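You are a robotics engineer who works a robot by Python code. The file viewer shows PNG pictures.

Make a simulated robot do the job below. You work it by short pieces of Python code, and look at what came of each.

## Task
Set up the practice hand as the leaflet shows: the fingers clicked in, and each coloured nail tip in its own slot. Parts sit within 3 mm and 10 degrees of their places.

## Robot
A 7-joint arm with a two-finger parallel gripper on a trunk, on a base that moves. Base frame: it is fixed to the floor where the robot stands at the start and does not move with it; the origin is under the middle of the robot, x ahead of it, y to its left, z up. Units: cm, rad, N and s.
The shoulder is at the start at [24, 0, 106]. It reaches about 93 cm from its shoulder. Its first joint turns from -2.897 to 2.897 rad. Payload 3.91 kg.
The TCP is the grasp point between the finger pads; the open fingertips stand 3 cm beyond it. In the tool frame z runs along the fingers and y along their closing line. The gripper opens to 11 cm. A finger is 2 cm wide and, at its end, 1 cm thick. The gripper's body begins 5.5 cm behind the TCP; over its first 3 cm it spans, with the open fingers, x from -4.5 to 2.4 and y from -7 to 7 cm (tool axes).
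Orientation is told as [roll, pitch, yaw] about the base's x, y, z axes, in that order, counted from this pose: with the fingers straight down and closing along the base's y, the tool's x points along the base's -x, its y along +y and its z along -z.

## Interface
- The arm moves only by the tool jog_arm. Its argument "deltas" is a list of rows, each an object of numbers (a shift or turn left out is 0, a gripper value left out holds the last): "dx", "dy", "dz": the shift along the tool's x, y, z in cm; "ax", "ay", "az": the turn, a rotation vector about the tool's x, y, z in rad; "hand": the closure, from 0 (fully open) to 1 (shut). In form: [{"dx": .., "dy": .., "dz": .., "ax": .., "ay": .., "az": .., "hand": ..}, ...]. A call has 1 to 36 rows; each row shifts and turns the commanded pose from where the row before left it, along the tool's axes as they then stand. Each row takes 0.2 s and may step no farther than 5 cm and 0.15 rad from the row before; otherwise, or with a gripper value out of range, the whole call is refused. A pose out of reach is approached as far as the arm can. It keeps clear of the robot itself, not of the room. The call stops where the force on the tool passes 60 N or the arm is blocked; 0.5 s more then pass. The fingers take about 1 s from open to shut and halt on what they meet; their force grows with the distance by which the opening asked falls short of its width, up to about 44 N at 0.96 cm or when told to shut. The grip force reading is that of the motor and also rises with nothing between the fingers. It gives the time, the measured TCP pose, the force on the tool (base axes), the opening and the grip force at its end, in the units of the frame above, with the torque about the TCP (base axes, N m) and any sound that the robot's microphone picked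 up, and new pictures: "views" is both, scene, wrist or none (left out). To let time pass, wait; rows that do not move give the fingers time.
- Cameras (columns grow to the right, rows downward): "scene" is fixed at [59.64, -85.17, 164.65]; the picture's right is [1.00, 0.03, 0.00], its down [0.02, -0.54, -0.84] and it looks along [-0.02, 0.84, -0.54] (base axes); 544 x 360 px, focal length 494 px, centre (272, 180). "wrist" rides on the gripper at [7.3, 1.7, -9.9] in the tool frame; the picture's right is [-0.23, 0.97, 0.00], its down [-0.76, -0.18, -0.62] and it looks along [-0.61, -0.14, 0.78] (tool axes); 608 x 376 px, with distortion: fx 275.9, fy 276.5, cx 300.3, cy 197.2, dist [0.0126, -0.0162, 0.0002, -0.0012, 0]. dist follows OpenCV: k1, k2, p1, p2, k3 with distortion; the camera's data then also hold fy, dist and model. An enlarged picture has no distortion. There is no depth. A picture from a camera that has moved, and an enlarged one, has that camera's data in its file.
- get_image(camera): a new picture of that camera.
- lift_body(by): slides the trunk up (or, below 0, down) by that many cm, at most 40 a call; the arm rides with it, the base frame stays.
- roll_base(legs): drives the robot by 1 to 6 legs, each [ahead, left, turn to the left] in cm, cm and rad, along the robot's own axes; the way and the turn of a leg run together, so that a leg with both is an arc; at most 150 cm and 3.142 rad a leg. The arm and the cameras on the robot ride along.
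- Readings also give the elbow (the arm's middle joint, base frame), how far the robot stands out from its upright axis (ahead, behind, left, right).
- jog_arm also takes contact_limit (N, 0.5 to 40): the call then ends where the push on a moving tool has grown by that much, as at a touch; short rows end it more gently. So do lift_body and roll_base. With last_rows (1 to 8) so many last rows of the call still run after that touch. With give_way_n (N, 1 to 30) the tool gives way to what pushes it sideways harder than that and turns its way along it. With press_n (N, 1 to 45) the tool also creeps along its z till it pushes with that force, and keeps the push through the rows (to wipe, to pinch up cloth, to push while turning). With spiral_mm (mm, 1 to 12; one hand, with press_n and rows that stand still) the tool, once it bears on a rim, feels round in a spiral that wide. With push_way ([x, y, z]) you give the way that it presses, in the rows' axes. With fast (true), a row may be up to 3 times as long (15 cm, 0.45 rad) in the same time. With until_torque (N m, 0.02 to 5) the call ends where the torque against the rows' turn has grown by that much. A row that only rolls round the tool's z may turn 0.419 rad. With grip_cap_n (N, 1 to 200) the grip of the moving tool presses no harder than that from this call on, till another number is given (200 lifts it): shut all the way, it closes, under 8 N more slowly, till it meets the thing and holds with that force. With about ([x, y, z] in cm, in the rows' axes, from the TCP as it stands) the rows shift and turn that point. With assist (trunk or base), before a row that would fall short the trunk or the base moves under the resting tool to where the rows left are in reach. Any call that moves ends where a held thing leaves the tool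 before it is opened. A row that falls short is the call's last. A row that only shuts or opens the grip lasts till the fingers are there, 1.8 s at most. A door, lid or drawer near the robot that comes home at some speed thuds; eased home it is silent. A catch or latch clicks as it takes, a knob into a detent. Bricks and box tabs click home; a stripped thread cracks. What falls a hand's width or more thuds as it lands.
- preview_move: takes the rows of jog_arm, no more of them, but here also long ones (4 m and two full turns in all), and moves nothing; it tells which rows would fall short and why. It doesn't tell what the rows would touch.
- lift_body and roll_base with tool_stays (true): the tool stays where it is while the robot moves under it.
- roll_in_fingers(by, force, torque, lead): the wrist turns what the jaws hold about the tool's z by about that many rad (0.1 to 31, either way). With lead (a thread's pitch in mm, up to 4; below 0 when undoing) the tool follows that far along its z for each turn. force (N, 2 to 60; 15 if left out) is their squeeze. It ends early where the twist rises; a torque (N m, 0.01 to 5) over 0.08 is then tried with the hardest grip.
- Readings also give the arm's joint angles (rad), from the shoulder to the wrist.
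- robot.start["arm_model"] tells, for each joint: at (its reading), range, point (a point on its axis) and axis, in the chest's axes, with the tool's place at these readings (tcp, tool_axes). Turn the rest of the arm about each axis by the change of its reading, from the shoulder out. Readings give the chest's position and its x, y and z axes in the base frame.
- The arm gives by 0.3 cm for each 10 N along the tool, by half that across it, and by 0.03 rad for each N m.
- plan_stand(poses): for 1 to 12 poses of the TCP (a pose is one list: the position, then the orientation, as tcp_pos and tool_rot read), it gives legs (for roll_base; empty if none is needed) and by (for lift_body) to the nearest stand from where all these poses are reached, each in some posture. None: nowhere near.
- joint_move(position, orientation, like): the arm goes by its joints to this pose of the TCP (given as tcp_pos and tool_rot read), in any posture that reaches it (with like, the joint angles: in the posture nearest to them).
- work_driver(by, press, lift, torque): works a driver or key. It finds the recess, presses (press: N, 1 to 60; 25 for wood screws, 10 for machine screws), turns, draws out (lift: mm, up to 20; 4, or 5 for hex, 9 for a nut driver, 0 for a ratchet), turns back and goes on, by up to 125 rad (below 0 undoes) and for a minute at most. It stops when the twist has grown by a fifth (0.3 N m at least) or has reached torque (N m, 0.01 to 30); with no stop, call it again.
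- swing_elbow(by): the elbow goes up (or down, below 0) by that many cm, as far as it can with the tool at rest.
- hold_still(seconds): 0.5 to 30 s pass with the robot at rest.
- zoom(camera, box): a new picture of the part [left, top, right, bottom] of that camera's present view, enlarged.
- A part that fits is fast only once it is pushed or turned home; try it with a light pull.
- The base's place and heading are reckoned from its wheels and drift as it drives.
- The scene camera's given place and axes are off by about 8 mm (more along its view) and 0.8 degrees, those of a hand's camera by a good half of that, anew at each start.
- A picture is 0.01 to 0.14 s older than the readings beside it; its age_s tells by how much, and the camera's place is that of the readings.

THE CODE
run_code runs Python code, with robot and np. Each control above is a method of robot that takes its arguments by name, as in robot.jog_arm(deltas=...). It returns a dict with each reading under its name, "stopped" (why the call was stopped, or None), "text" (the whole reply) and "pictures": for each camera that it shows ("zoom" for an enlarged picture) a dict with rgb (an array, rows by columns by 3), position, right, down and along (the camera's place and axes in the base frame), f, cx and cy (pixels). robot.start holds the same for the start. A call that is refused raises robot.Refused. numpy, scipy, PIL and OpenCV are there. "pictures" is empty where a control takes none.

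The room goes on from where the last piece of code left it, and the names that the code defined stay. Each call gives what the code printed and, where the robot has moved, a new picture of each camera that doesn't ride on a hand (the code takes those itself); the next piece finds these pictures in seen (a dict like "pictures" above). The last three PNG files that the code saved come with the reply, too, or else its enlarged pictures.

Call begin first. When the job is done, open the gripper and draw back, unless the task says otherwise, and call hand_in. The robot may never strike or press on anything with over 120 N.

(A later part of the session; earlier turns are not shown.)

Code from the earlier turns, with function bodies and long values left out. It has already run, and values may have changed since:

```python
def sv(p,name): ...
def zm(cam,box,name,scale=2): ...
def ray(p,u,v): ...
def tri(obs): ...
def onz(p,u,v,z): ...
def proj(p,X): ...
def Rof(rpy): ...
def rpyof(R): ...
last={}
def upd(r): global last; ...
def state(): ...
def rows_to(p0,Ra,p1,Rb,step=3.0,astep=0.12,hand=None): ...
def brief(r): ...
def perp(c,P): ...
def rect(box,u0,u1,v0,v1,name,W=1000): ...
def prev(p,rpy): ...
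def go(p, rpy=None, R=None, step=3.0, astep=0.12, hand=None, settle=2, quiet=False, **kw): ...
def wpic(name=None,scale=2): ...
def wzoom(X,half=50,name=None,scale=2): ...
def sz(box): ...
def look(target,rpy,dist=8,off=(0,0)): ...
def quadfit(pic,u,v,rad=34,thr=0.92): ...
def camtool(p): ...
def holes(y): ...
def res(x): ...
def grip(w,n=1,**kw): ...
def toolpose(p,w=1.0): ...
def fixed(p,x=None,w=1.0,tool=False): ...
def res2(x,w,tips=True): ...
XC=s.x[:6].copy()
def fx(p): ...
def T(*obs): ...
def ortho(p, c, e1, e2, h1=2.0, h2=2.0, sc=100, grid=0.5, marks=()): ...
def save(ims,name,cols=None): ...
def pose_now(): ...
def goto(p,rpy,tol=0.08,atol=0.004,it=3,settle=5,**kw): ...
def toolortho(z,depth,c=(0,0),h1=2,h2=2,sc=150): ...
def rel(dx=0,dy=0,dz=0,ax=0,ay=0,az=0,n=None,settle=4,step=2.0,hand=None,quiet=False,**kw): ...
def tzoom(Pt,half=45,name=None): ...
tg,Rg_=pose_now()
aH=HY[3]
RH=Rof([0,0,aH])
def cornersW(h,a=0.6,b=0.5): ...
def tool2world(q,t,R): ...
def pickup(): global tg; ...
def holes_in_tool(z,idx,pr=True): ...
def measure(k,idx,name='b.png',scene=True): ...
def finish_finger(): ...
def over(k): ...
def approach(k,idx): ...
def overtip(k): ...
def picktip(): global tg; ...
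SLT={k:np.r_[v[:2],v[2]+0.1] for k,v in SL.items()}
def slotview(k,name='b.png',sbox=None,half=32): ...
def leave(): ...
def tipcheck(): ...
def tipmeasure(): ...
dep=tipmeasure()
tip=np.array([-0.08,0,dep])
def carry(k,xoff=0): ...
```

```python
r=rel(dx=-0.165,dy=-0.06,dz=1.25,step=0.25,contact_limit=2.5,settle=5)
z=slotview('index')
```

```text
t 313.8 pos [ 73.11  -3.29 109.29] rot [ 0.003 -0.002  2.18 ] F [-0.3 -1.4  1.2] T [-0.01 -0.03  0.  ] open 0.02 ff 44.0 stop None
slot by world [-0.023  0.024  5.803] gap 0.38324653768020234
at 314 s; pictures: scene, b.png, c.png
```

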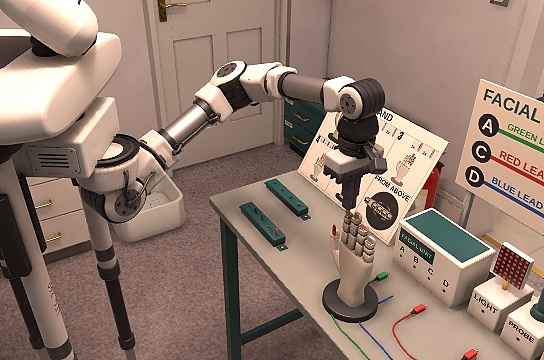

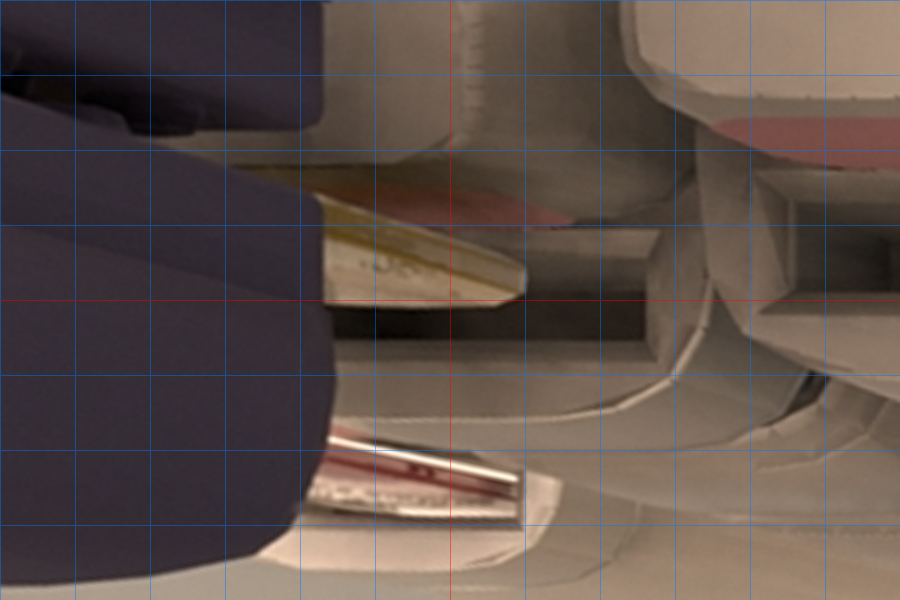

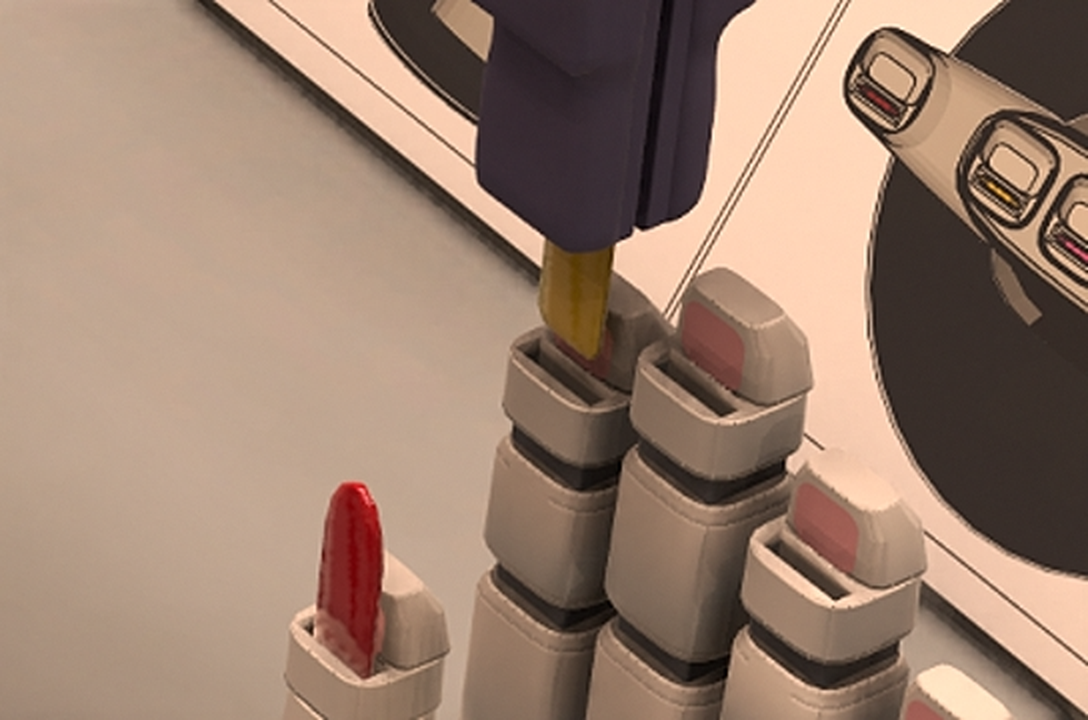

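```python
r=rel(dx=0.02,dy=-0.02,dz=1.8,step=0.1,contact_limit=3,settle=3)
z=slotview('index')
```

```text
t 318.0 pos [ 73.03  -3.36 107.77] rot [ 0.003 -0.002  2.18 ] F [-0.2 -0.4  0.5] T [-0.03 -0.01 -0.03] open 0.02 ff 44.9 stop stopped in row 18: the force on the tool changed by as much as was asked; the commanded pose now lies on the row's line, as far along as the tool got
slot by world [-0.09   0.027  4.412] gap -1.0081565415791172
at 318 s; pictures: scene, b.png, c.png
```

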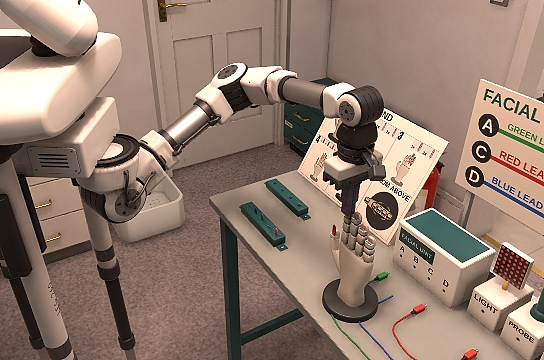

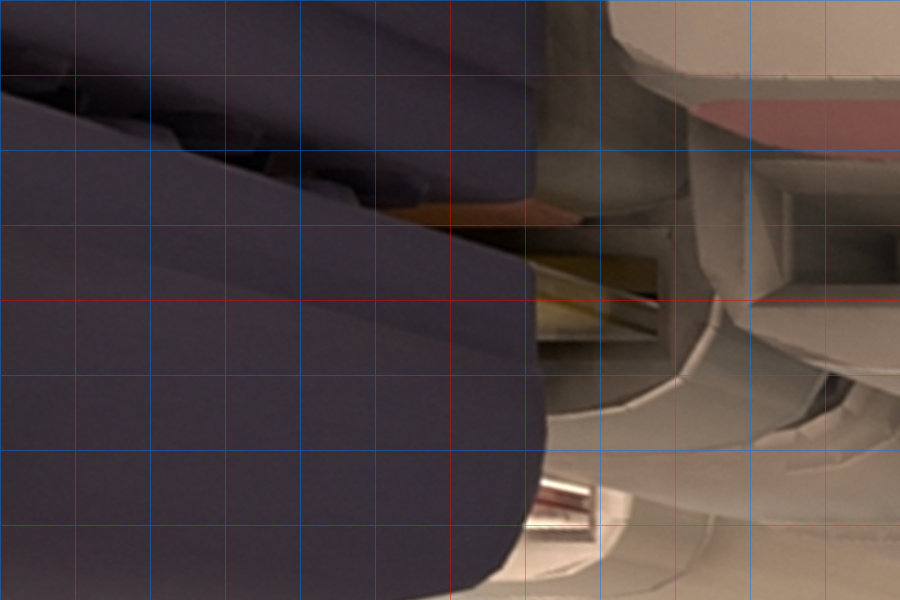

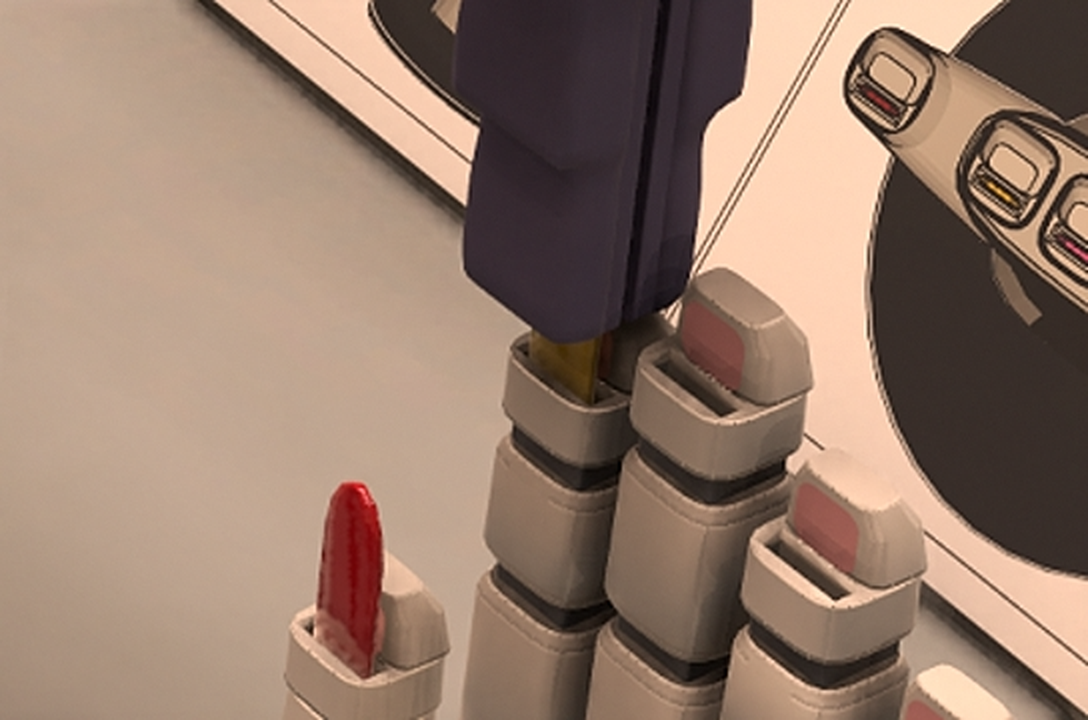

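```python
def release():
    r=grip(1.2,2);brief(r)
    r=rel(dz=-3,step=0.5,contact_limit=3)
    if r['stopped']:return False
    r=rel(dz=-(115-last['tcp_pos'][2]),step=1,contact_limit=4)
    zm('scene',[325,200,385,260],'a.png')
    return not r['stopped']
if release(): z=overtip('pink')
```

```text
t 318.9 pos [ 73.03  -3.36 107.77] rot [ 0.003 -0.002  2.18 ] F [ 0.5  0.1 -0.7] T [ 0.   -0.03 -0.01] open 1.22 ff 0.1 stop None
t 321.1 pos [ 73.04  -3.17 110.81] rot [ 0.003 -0.002  2.18 ] F [-0.2  0.7 -0.9] T [-0.06  0.03  0.02] open 1.22 ff 0.1 stop None
t 323.8 pos [ 73.08  -3.17 115.11] rot [ 0.003 -0.002  2.18 ] F [-0.1  0.3 -0.4] T [-0.01 -0.02  0.02] open 1.22 ff 0.0 stop None
t 330.5 pos [58.21 14.34 90.41] rot [0.001 0.003 2.154] F [ 0.2 -1.1 -0.2] T [ 0.    0.02 -0.01] open 2.04 ff 0.1 stop None
[58.136 14.364 90.436] [ 0.06  -0.162  6.389]
at 331 s; pictures: scene, a.png, c.png
```

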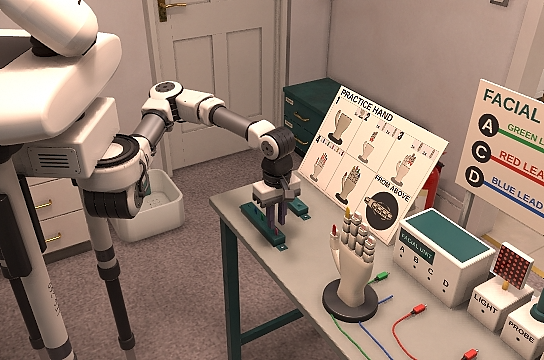

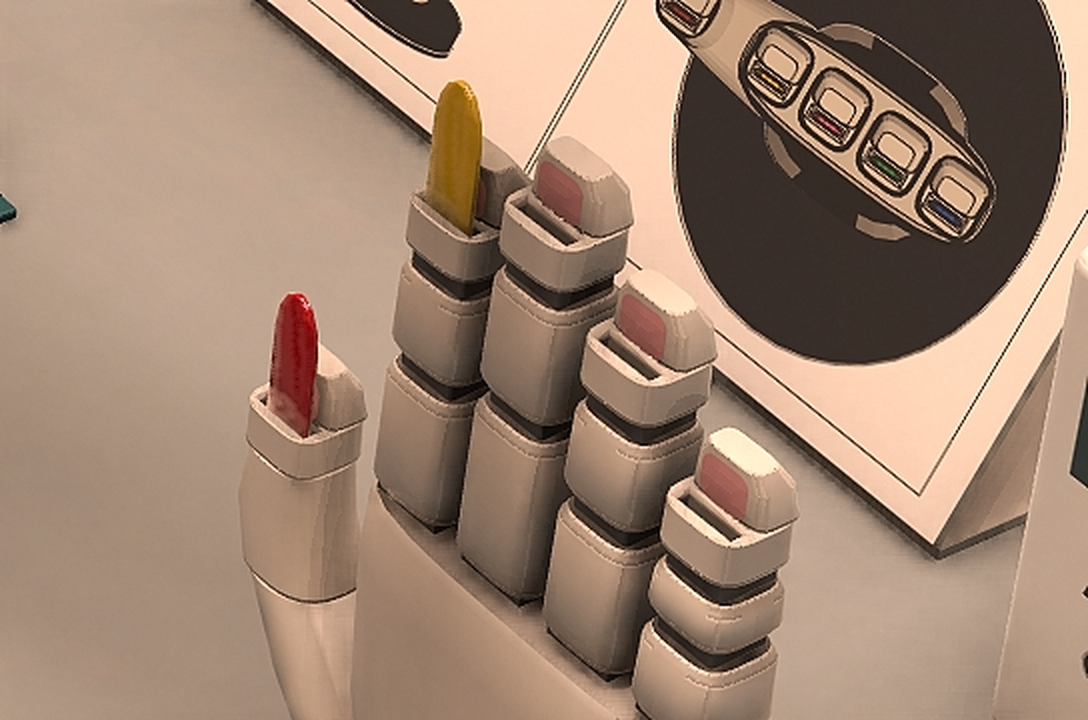

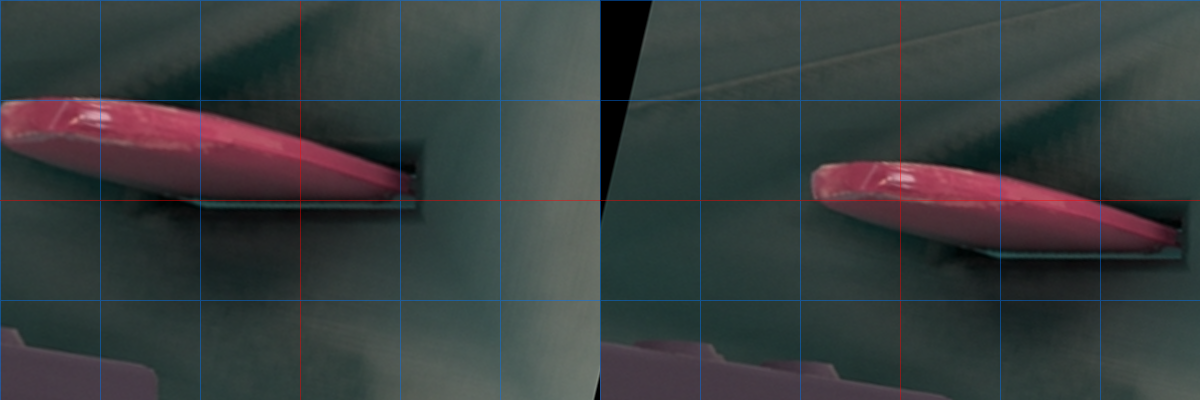

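```python
r=rel(dx=-0.09,dy=-0.09,dz=2.42,step=0.4,contact_limit=4,settle=5)
tipcheck()
```

```text
t 333.1 pos [58.19 14.62 87.99] rot [0.001 0.003 2.154] F [ 0.2 -0.2 -0.3] T [0.01 0.03 0.  ] open 2.04 ff 0.0 stop None
[58.179 14.583 87.993]
at 333 s; pictures: scene, b.png
```

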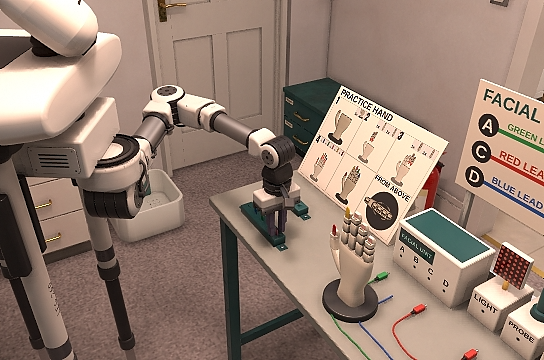

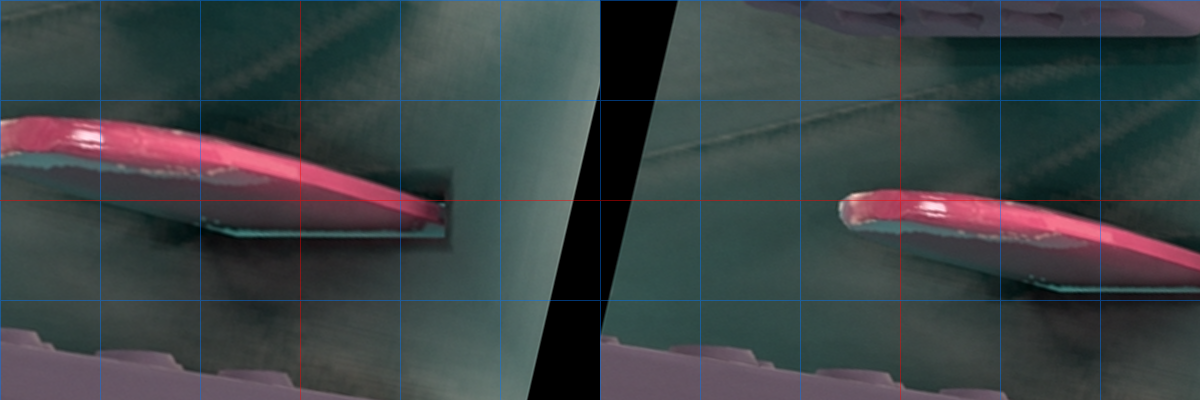

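```python
r=rel(dx=0.03,dy=0.04,n=1,settle=3,contact_limit=4)
r=picktip()
dep=tipmeasure()
tip=np.array([0.03,0,dep])
tgt=carry('middle',0)
r=go(tgt+[0,0,3.5],[0,0,aH],step=0.5,settle=5,contact_limit=3)
z=slotview('middle')
```

```text
t 334.1 pos [58.27 14.54 87.92] rot [0.001 0.003 2.154] F [ 0.1 -0.6 -0.6] T [ 0.   -0.02 -0.01] open 2.04 ff 0.2 stop None
t 337.1 pos [58.27 14.54 87.92] rot [0.001 0.003 2.154] F [0.4 0.8 0.6] T [-0.01 -0.03 -0.01] open 0.05 ff 17.8 stop None
[0.07, -0.05, 0.12]
[58.228 14.508 88.027] [0.001 0.002 2.153]
t 339.7 pos [58.13 14.45 90.32] rot [0.001 0.003 2.154] F [ 0.5 -0.7 -0.8] T [-0.02 -0.01  0.03] open 0.05 ff 17.7 stop None
depth 5.446991376110125
t 344.6 pos [ 74.05  -5.39 116.89] rot [ 0.005 -0.003  2.173] F [-0.3 -0.2 -0.2] T [0.01 0.01 0.01] open 0.05 ff 18.1 stop None
t 347.2 pos [ 74.58  -4.98 113.62] rot [-0.003  0.001  2.179] F [ 1.   0.9 -0.2] T [0.   0.02 0.01] open 0.05 ff 17.7 stop None
slot by world [-0.058  0.356  8.989] gap 3.542869551115368
at 347 s; pictures: scene, a.png, b.png, c.png
```

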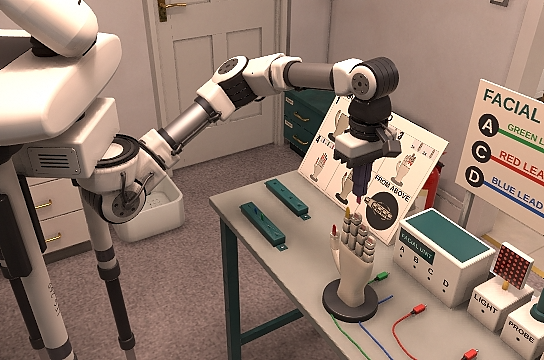

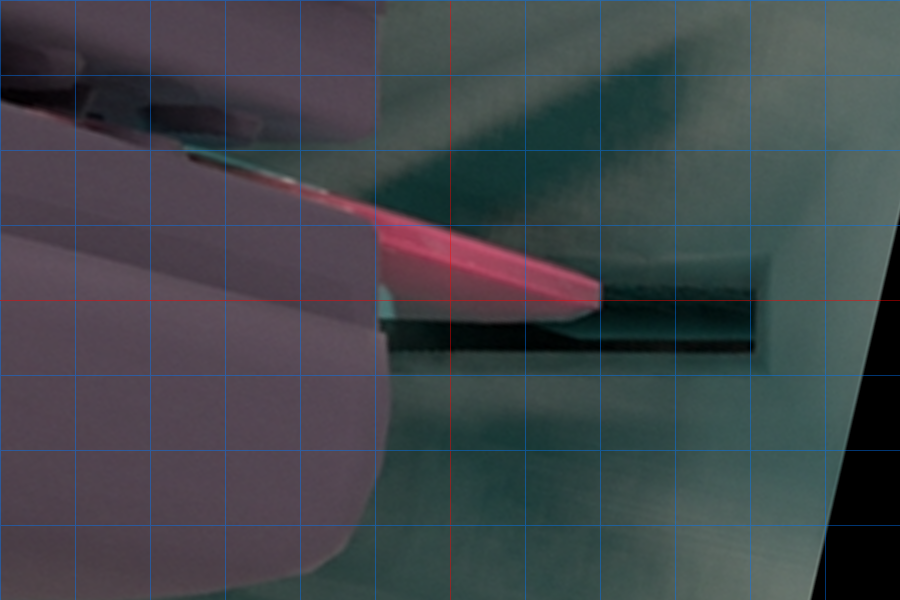

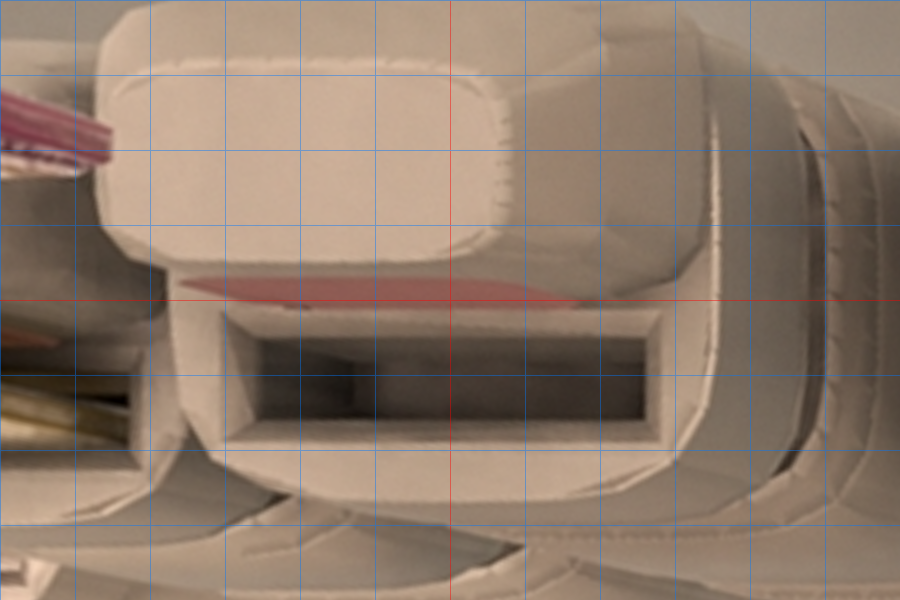

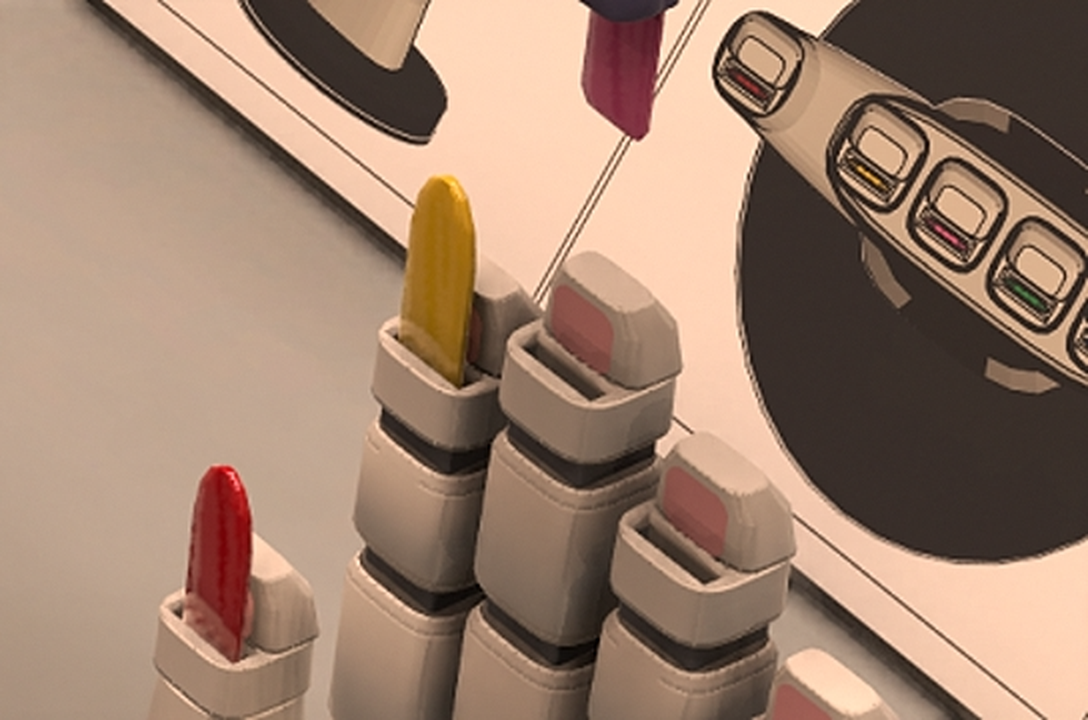

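```python
tip[0]=-0.02
r=rel(dx=0.0,dy=0.25,dz=2.15,step=0.3,contact_limit=2.5,settle=5)
z=slotview('middle')
```

```text
t 350.0 pos [ 74.34  -5.07 111.47] rot [-0.001  0.001  2.179] F [-0.6  0.3 -0.5] T [ 0.02 -0.02  0.02] open 0.05 ff 17.8 stop None
slot by world [0.097 0.128 6.839] gap 1.3925583520883382
at 350 s; pictures: scene, b.png, c.png
```

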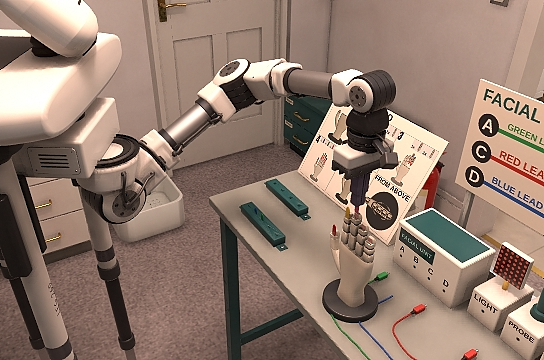

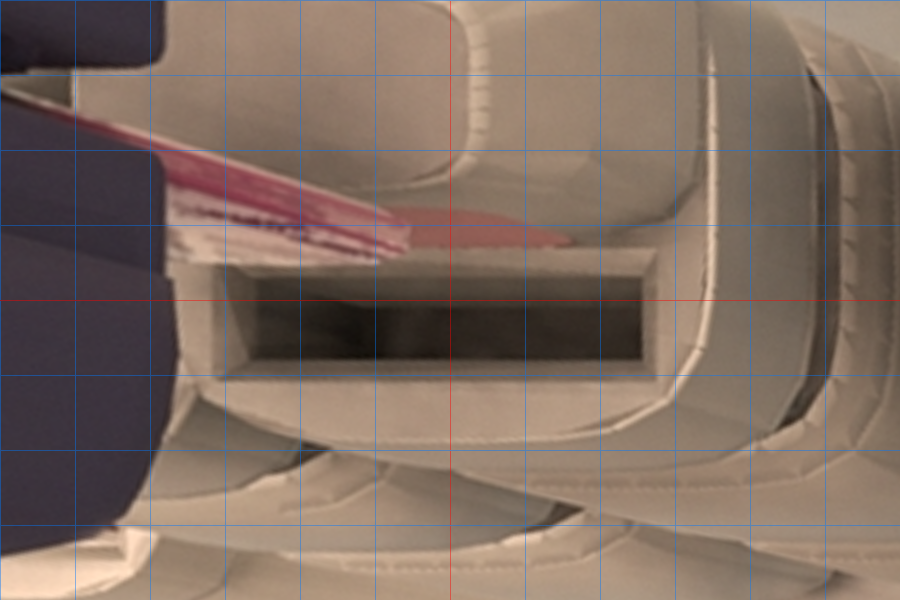

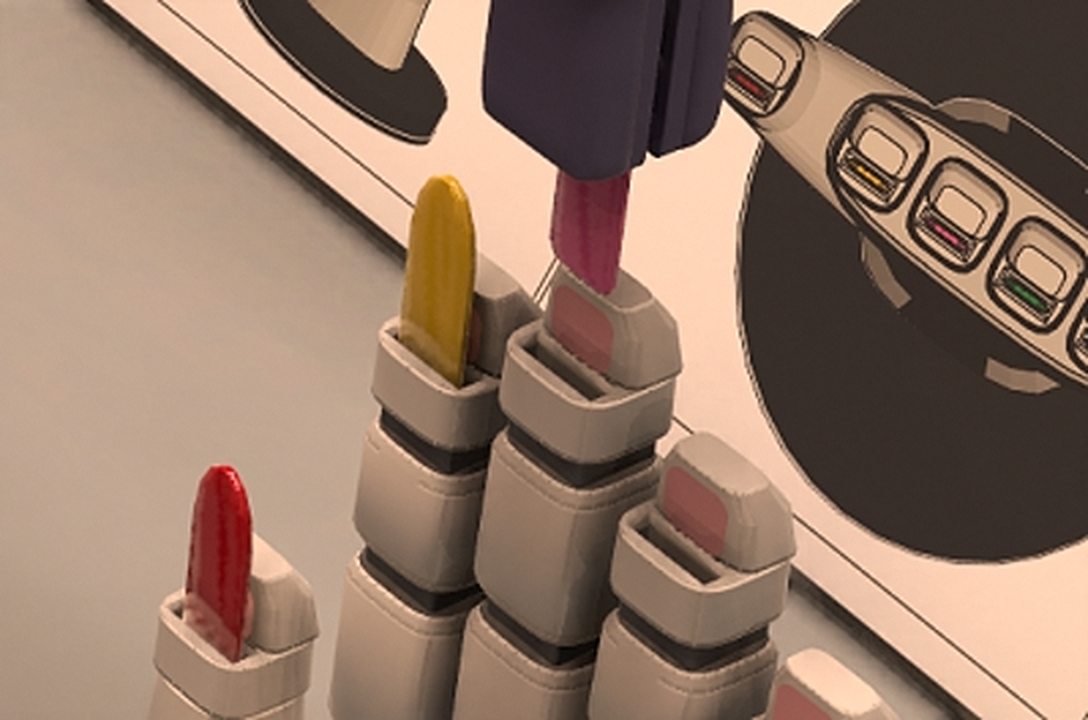

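```python
r=rel(dx=-0.02,dy=0.04,dz=1.05,step=0.2,contact_limit=2.5,settle=5)
z=slotview('middle')
```

```text
t 352.4 pos [ 74.41  -5.18 110.32] rot [-0.001  0.001  2.179] F [ 1.   0.4 -0.3] T [-0.01  0.03  0.01] open 0.05 ff 17.9 stop None
slot by world [0.032 0.104 5.608] gap 0.16081664315823652
at 352 s; pictures: scene, b.png, c.png
```

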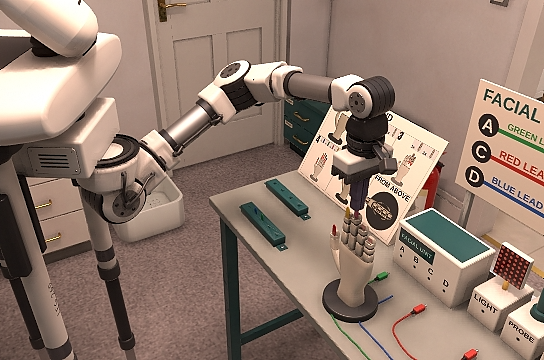

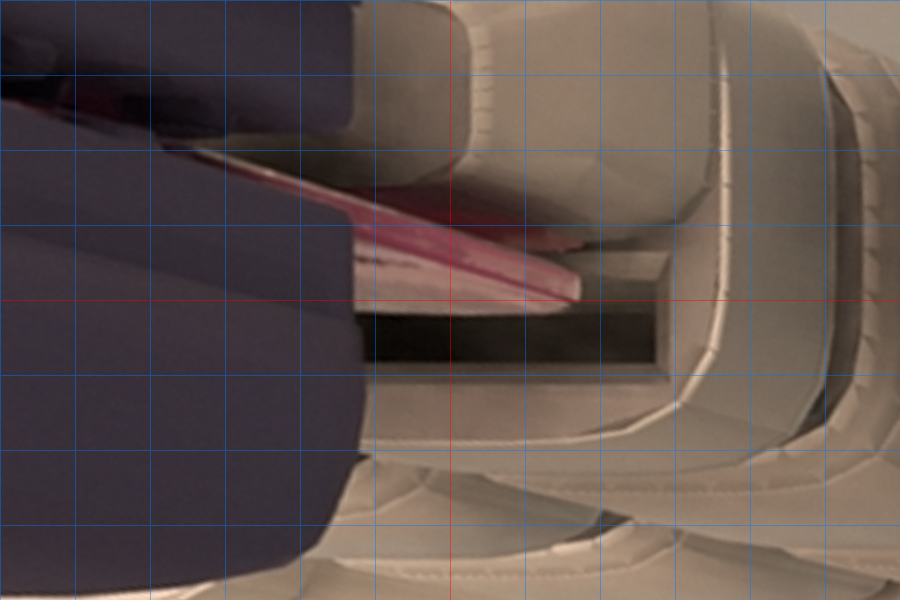

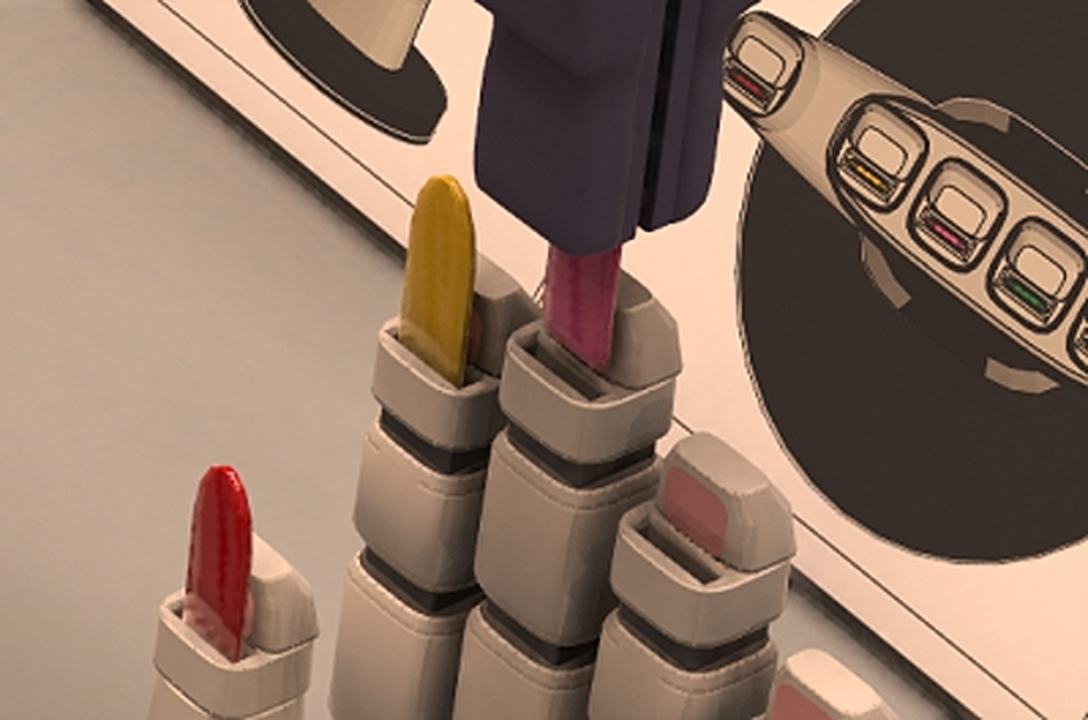

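```python
r=rel(dx=0.0,dy=0.05,n=1,settle=3,contact_limit=3)
r=rel(dz=1.7,step=0.1,contact_limit=3,settle=3)
z=slotview('middle')
```

```text
t 353.4 pos [ 74.17  -5.05 110.28] rot [-0.003  0.002  2.179] F [-0.4  0.2  0.2] T [-0.02  0.01 -0.02] open 0.05 ff 17.7 stop None
t 356.9 pos [ 74.28  -5.12 108.97] rot [-0.003  0.001  2.179] F [-0.2  0.3  0. ] T [-0.01  0.03  0.02] open 0.05 ff 17.8 stop stopped in row 15: the force on the tool changed by as much as was asked; the commanded pose now lies on the row's line, as far along as the tool got
slot by world [ 0.019 -0.056  4.334] gap -1.113158500818761
at 357 s; pictures: scene, b.png, c.png
```

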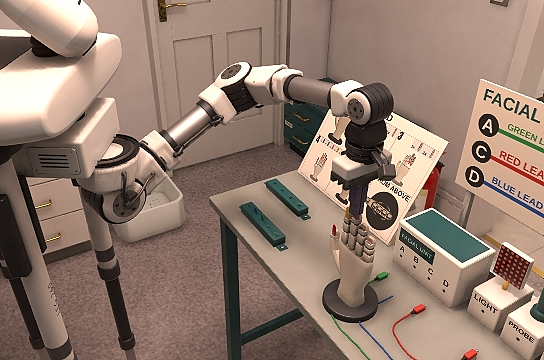

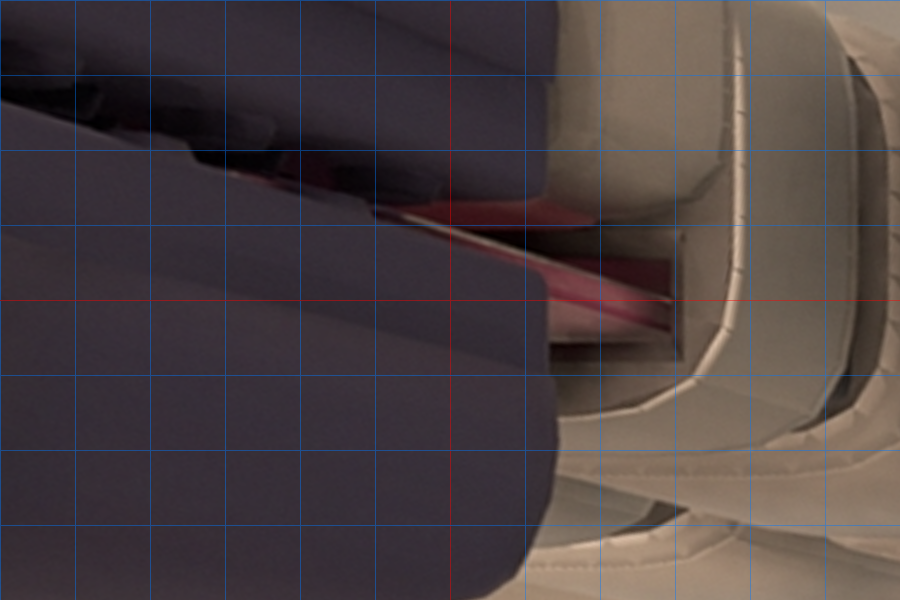

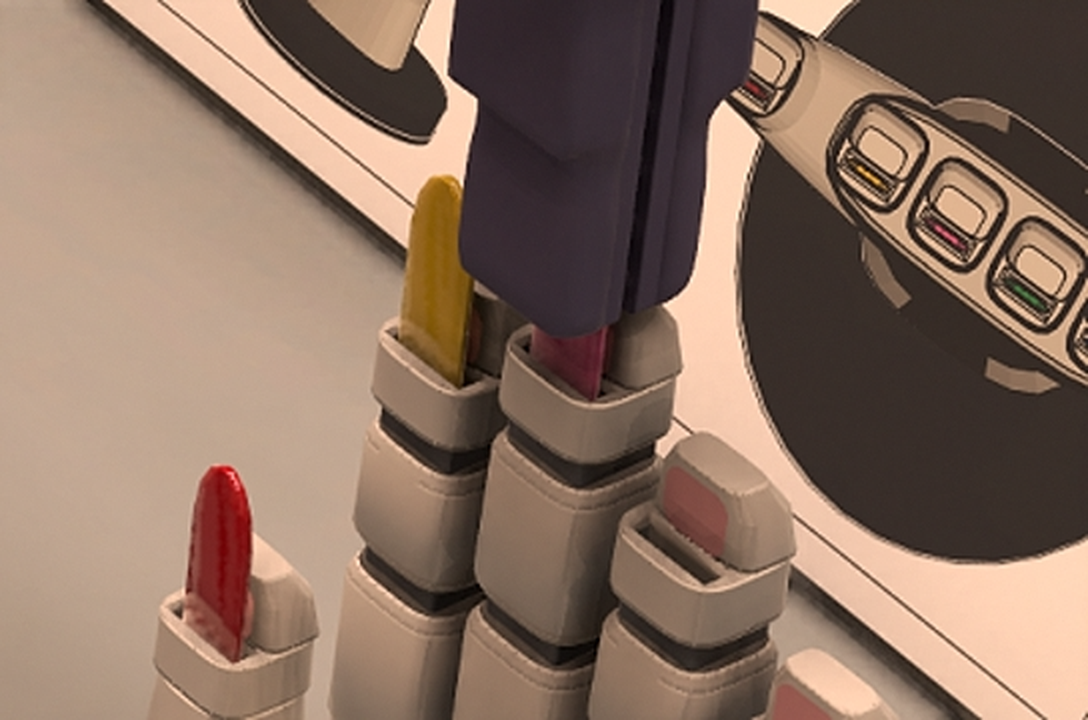

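```python
if release(): z=overtip('green')
```

```text
t 357.8 pos [ 74.29  -5.12 108.97] rot [-0.001  0.001  2.179] F [-0.2  0.7 -0.7] T [ 0.04  0.   -0.03] open 1.18 ff 0.1 stop None
t 360.0 pos [ 74.25  -5.09 112.03] rot [-0.003  0.002  2.179] F [0.6 0.4 1.1] T [-0.01 -0.02  0.01] open 1.18 ff 0.1 stop None
t 362.2 pos [ 74.24  -5.07 115.03] rot [-0.003  0.001  2.179] F [0.3 0.4 0.5] T [ 0.03 -0.02  0.  ] open 1.18 ff 0.0 stop None
t 369.5 pos [54.19 20.54 90.34] rot [ 0.001 -0.002  2.149] F [-0.2  0.1  0.1] T [-0.03 -0.01  0.  ] open 1.97 ff 0.0 stop None
[54.204 20.499 90.346] [ 0.109 -0.133  6.299]
at 370 s; pictures: scene, a.png, c.png
```

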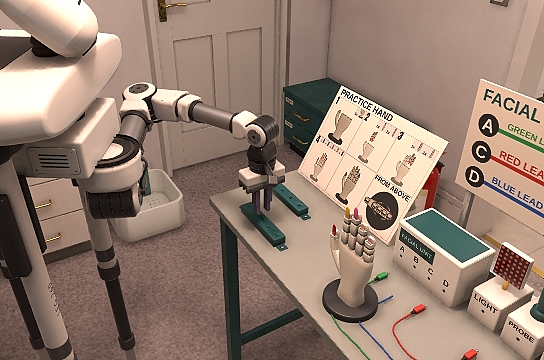

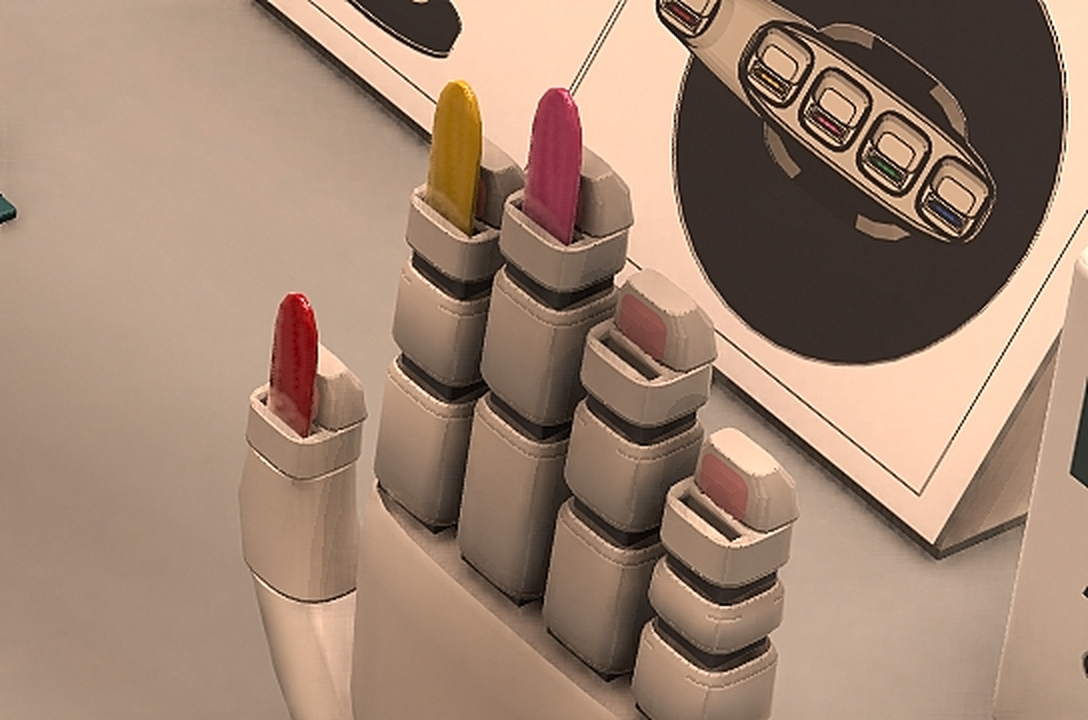

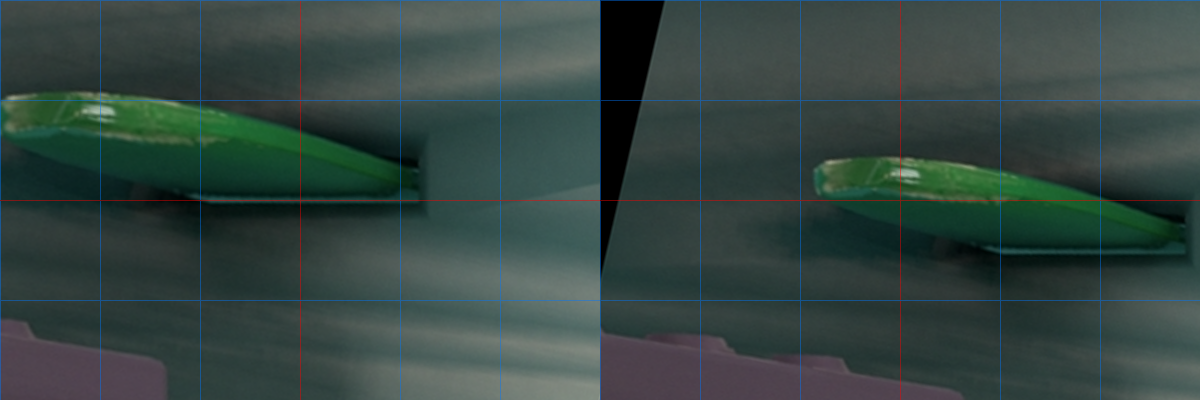

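```python
r=rel(dx=0.08,dy=-0.1,dz=2.33,step=0.4,contact_limit=4,settle=5)
tipcheck()
```

```text
t 371.9 pos [54.36 20.45 88.02] rot [ 0.001 -0.002  2.149] F [0.  0.4 1.1] T [ 0.02  0.02 -0.01] open 1.97 ff 0.0 stop None
[54.318 20.482 87.923]
at 372 s; pictures: scene, b.png
```

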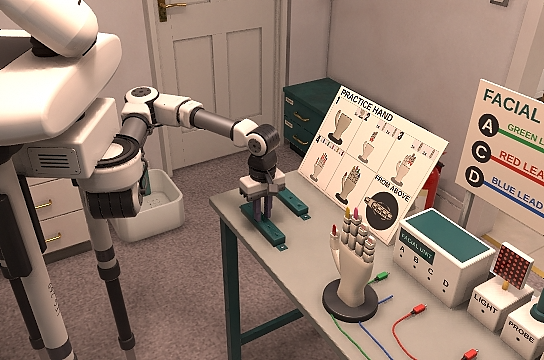

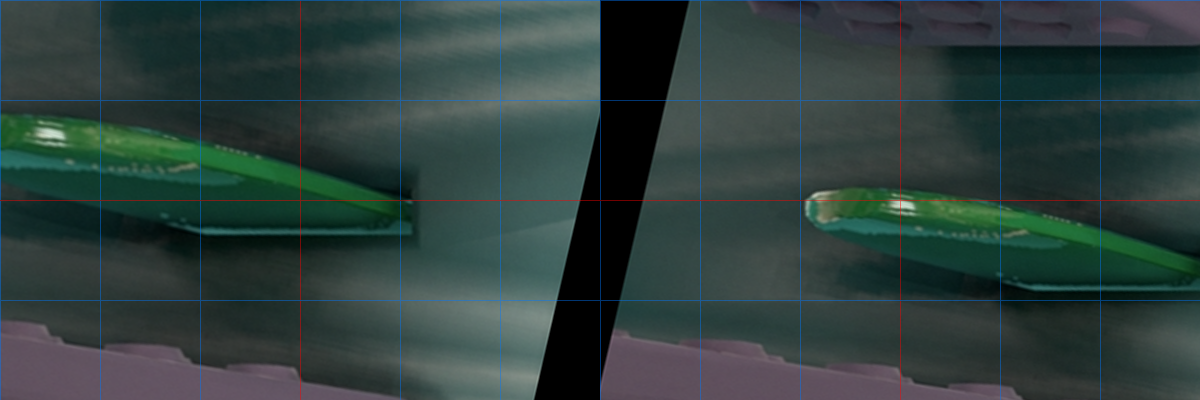

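```python
r=picktip()
dep=tipmeasure()
tip=np.array([-0.13,0,dep])
tgt=carry('ring',0.1)
r=go(tgt+[0,0,4.5],[0,0,aH],step=0.5,settle=5,contact_limit=3)
z=slotview('ring')
```

```text
t 375.3 pos [54.38 20.41 88.02] rot [ 0.005 -0.003  2.143] F [-2.1 -0.8 -0.2] T [-0.05  0.07 -0.03] open 0.03 ff 44.0 stop None
[-1.2, -0.58, -0.12]
[54.317 20.454 87.977] [ 0.005 -0.003  2.142]
t 377.9 pos [54.38 20.41 90.3 ] rot [ 0.001 -0.001  2.14 ] F [-0.4  0.6  0.7] T [-0.03  0.01 -0.01] open 0.03 ff 44.2 stop None
depth 5.3966982416970435
t 383.3 pos [ 75.95  -7.22 116.88] rot [-0.004 -0.002  2.177] F [0.5 0.7 0.8] T [ 0.01  0.   -0.01] open 0.03 ff 44.6 stop None
t 386.1 pos [ 75.73  -7.39 113.39] rot [0.003 0.008 2.177] F [-0.3 -0.3  0.3] T [-0.01 -0.01 -0.01] open 0.03 ff 44.3 stop None
slot by world [-0.263 -0.078 10.004] gap 4.609078375273095
at 386 s; pictures: scene, a.png, b.png, c.png
```

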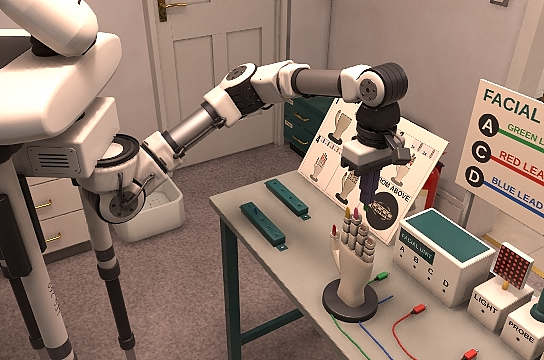

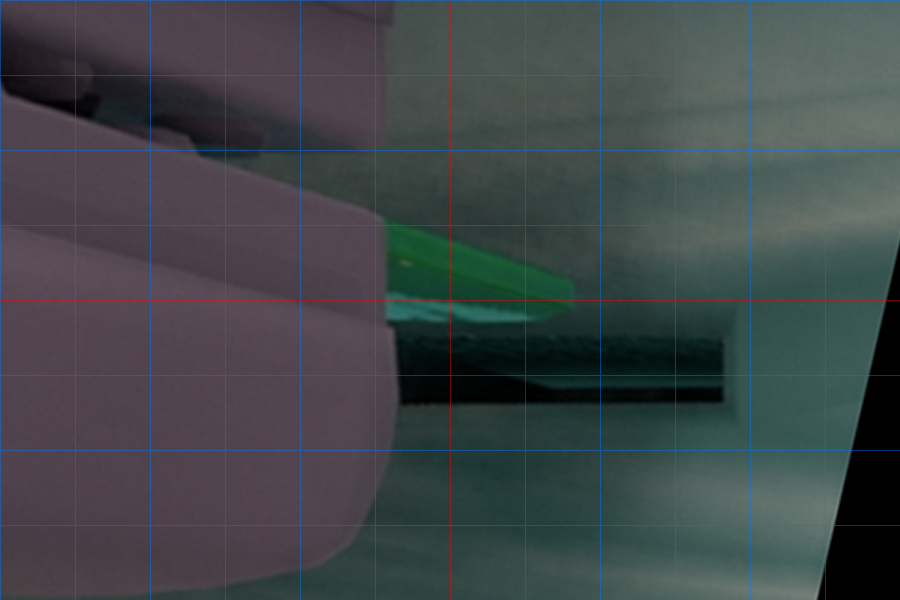

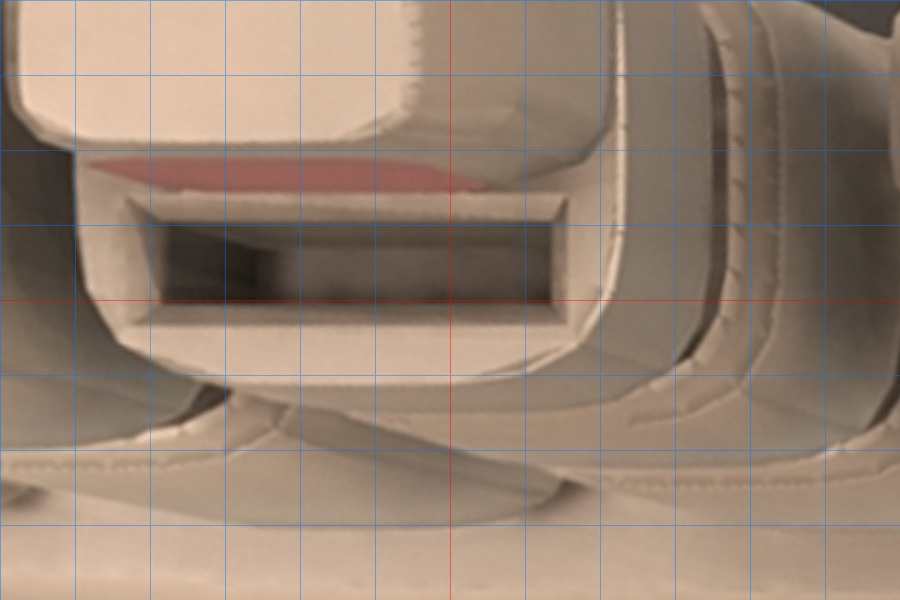

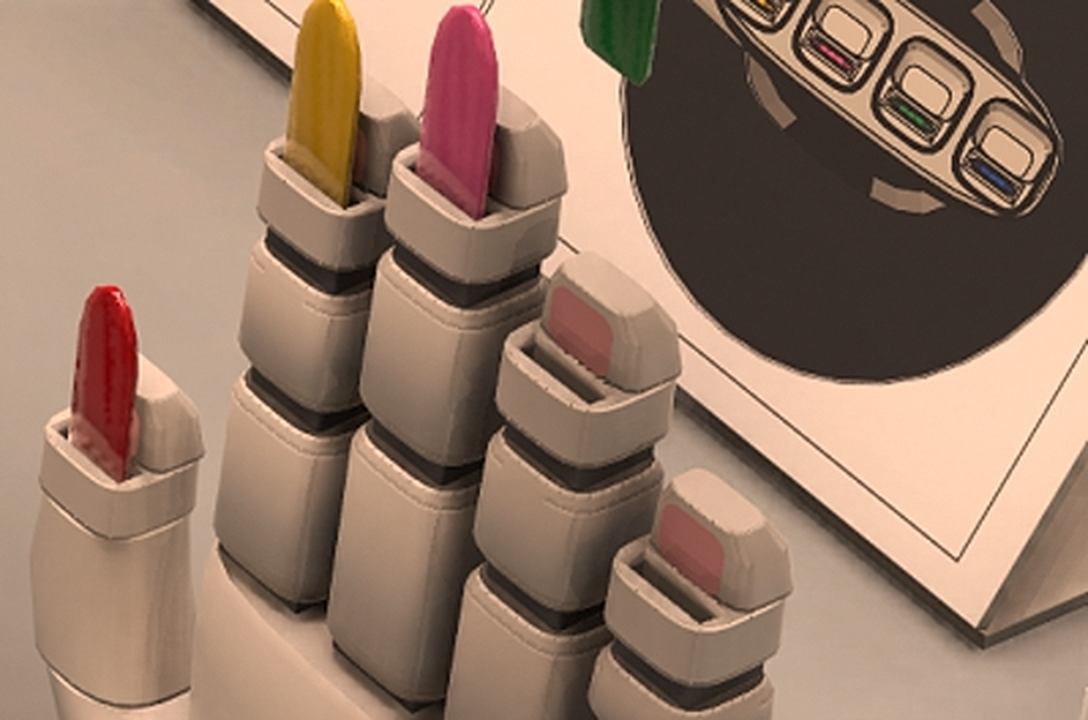

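```python
tip[0]=-0.105
r=rel(dx=-0.2,dy=-0.13,dz=3.2,step=0.3,contact_limit=2.5,settle=5)
z=slotview('ring')
```

```text
t 389.5 pos [ 75.81  -7.15 110.34] rot [0.003 0.008 2.177] F [-0.3  0.2 -0.1] T [0.02 0.   0.04] open 0.03 ff 43.5 stop None
slot by world [-0.098  0.001  6.855] gap 1.4584975980344925
at 390 s; pictures: scene, b.png, c.png
```

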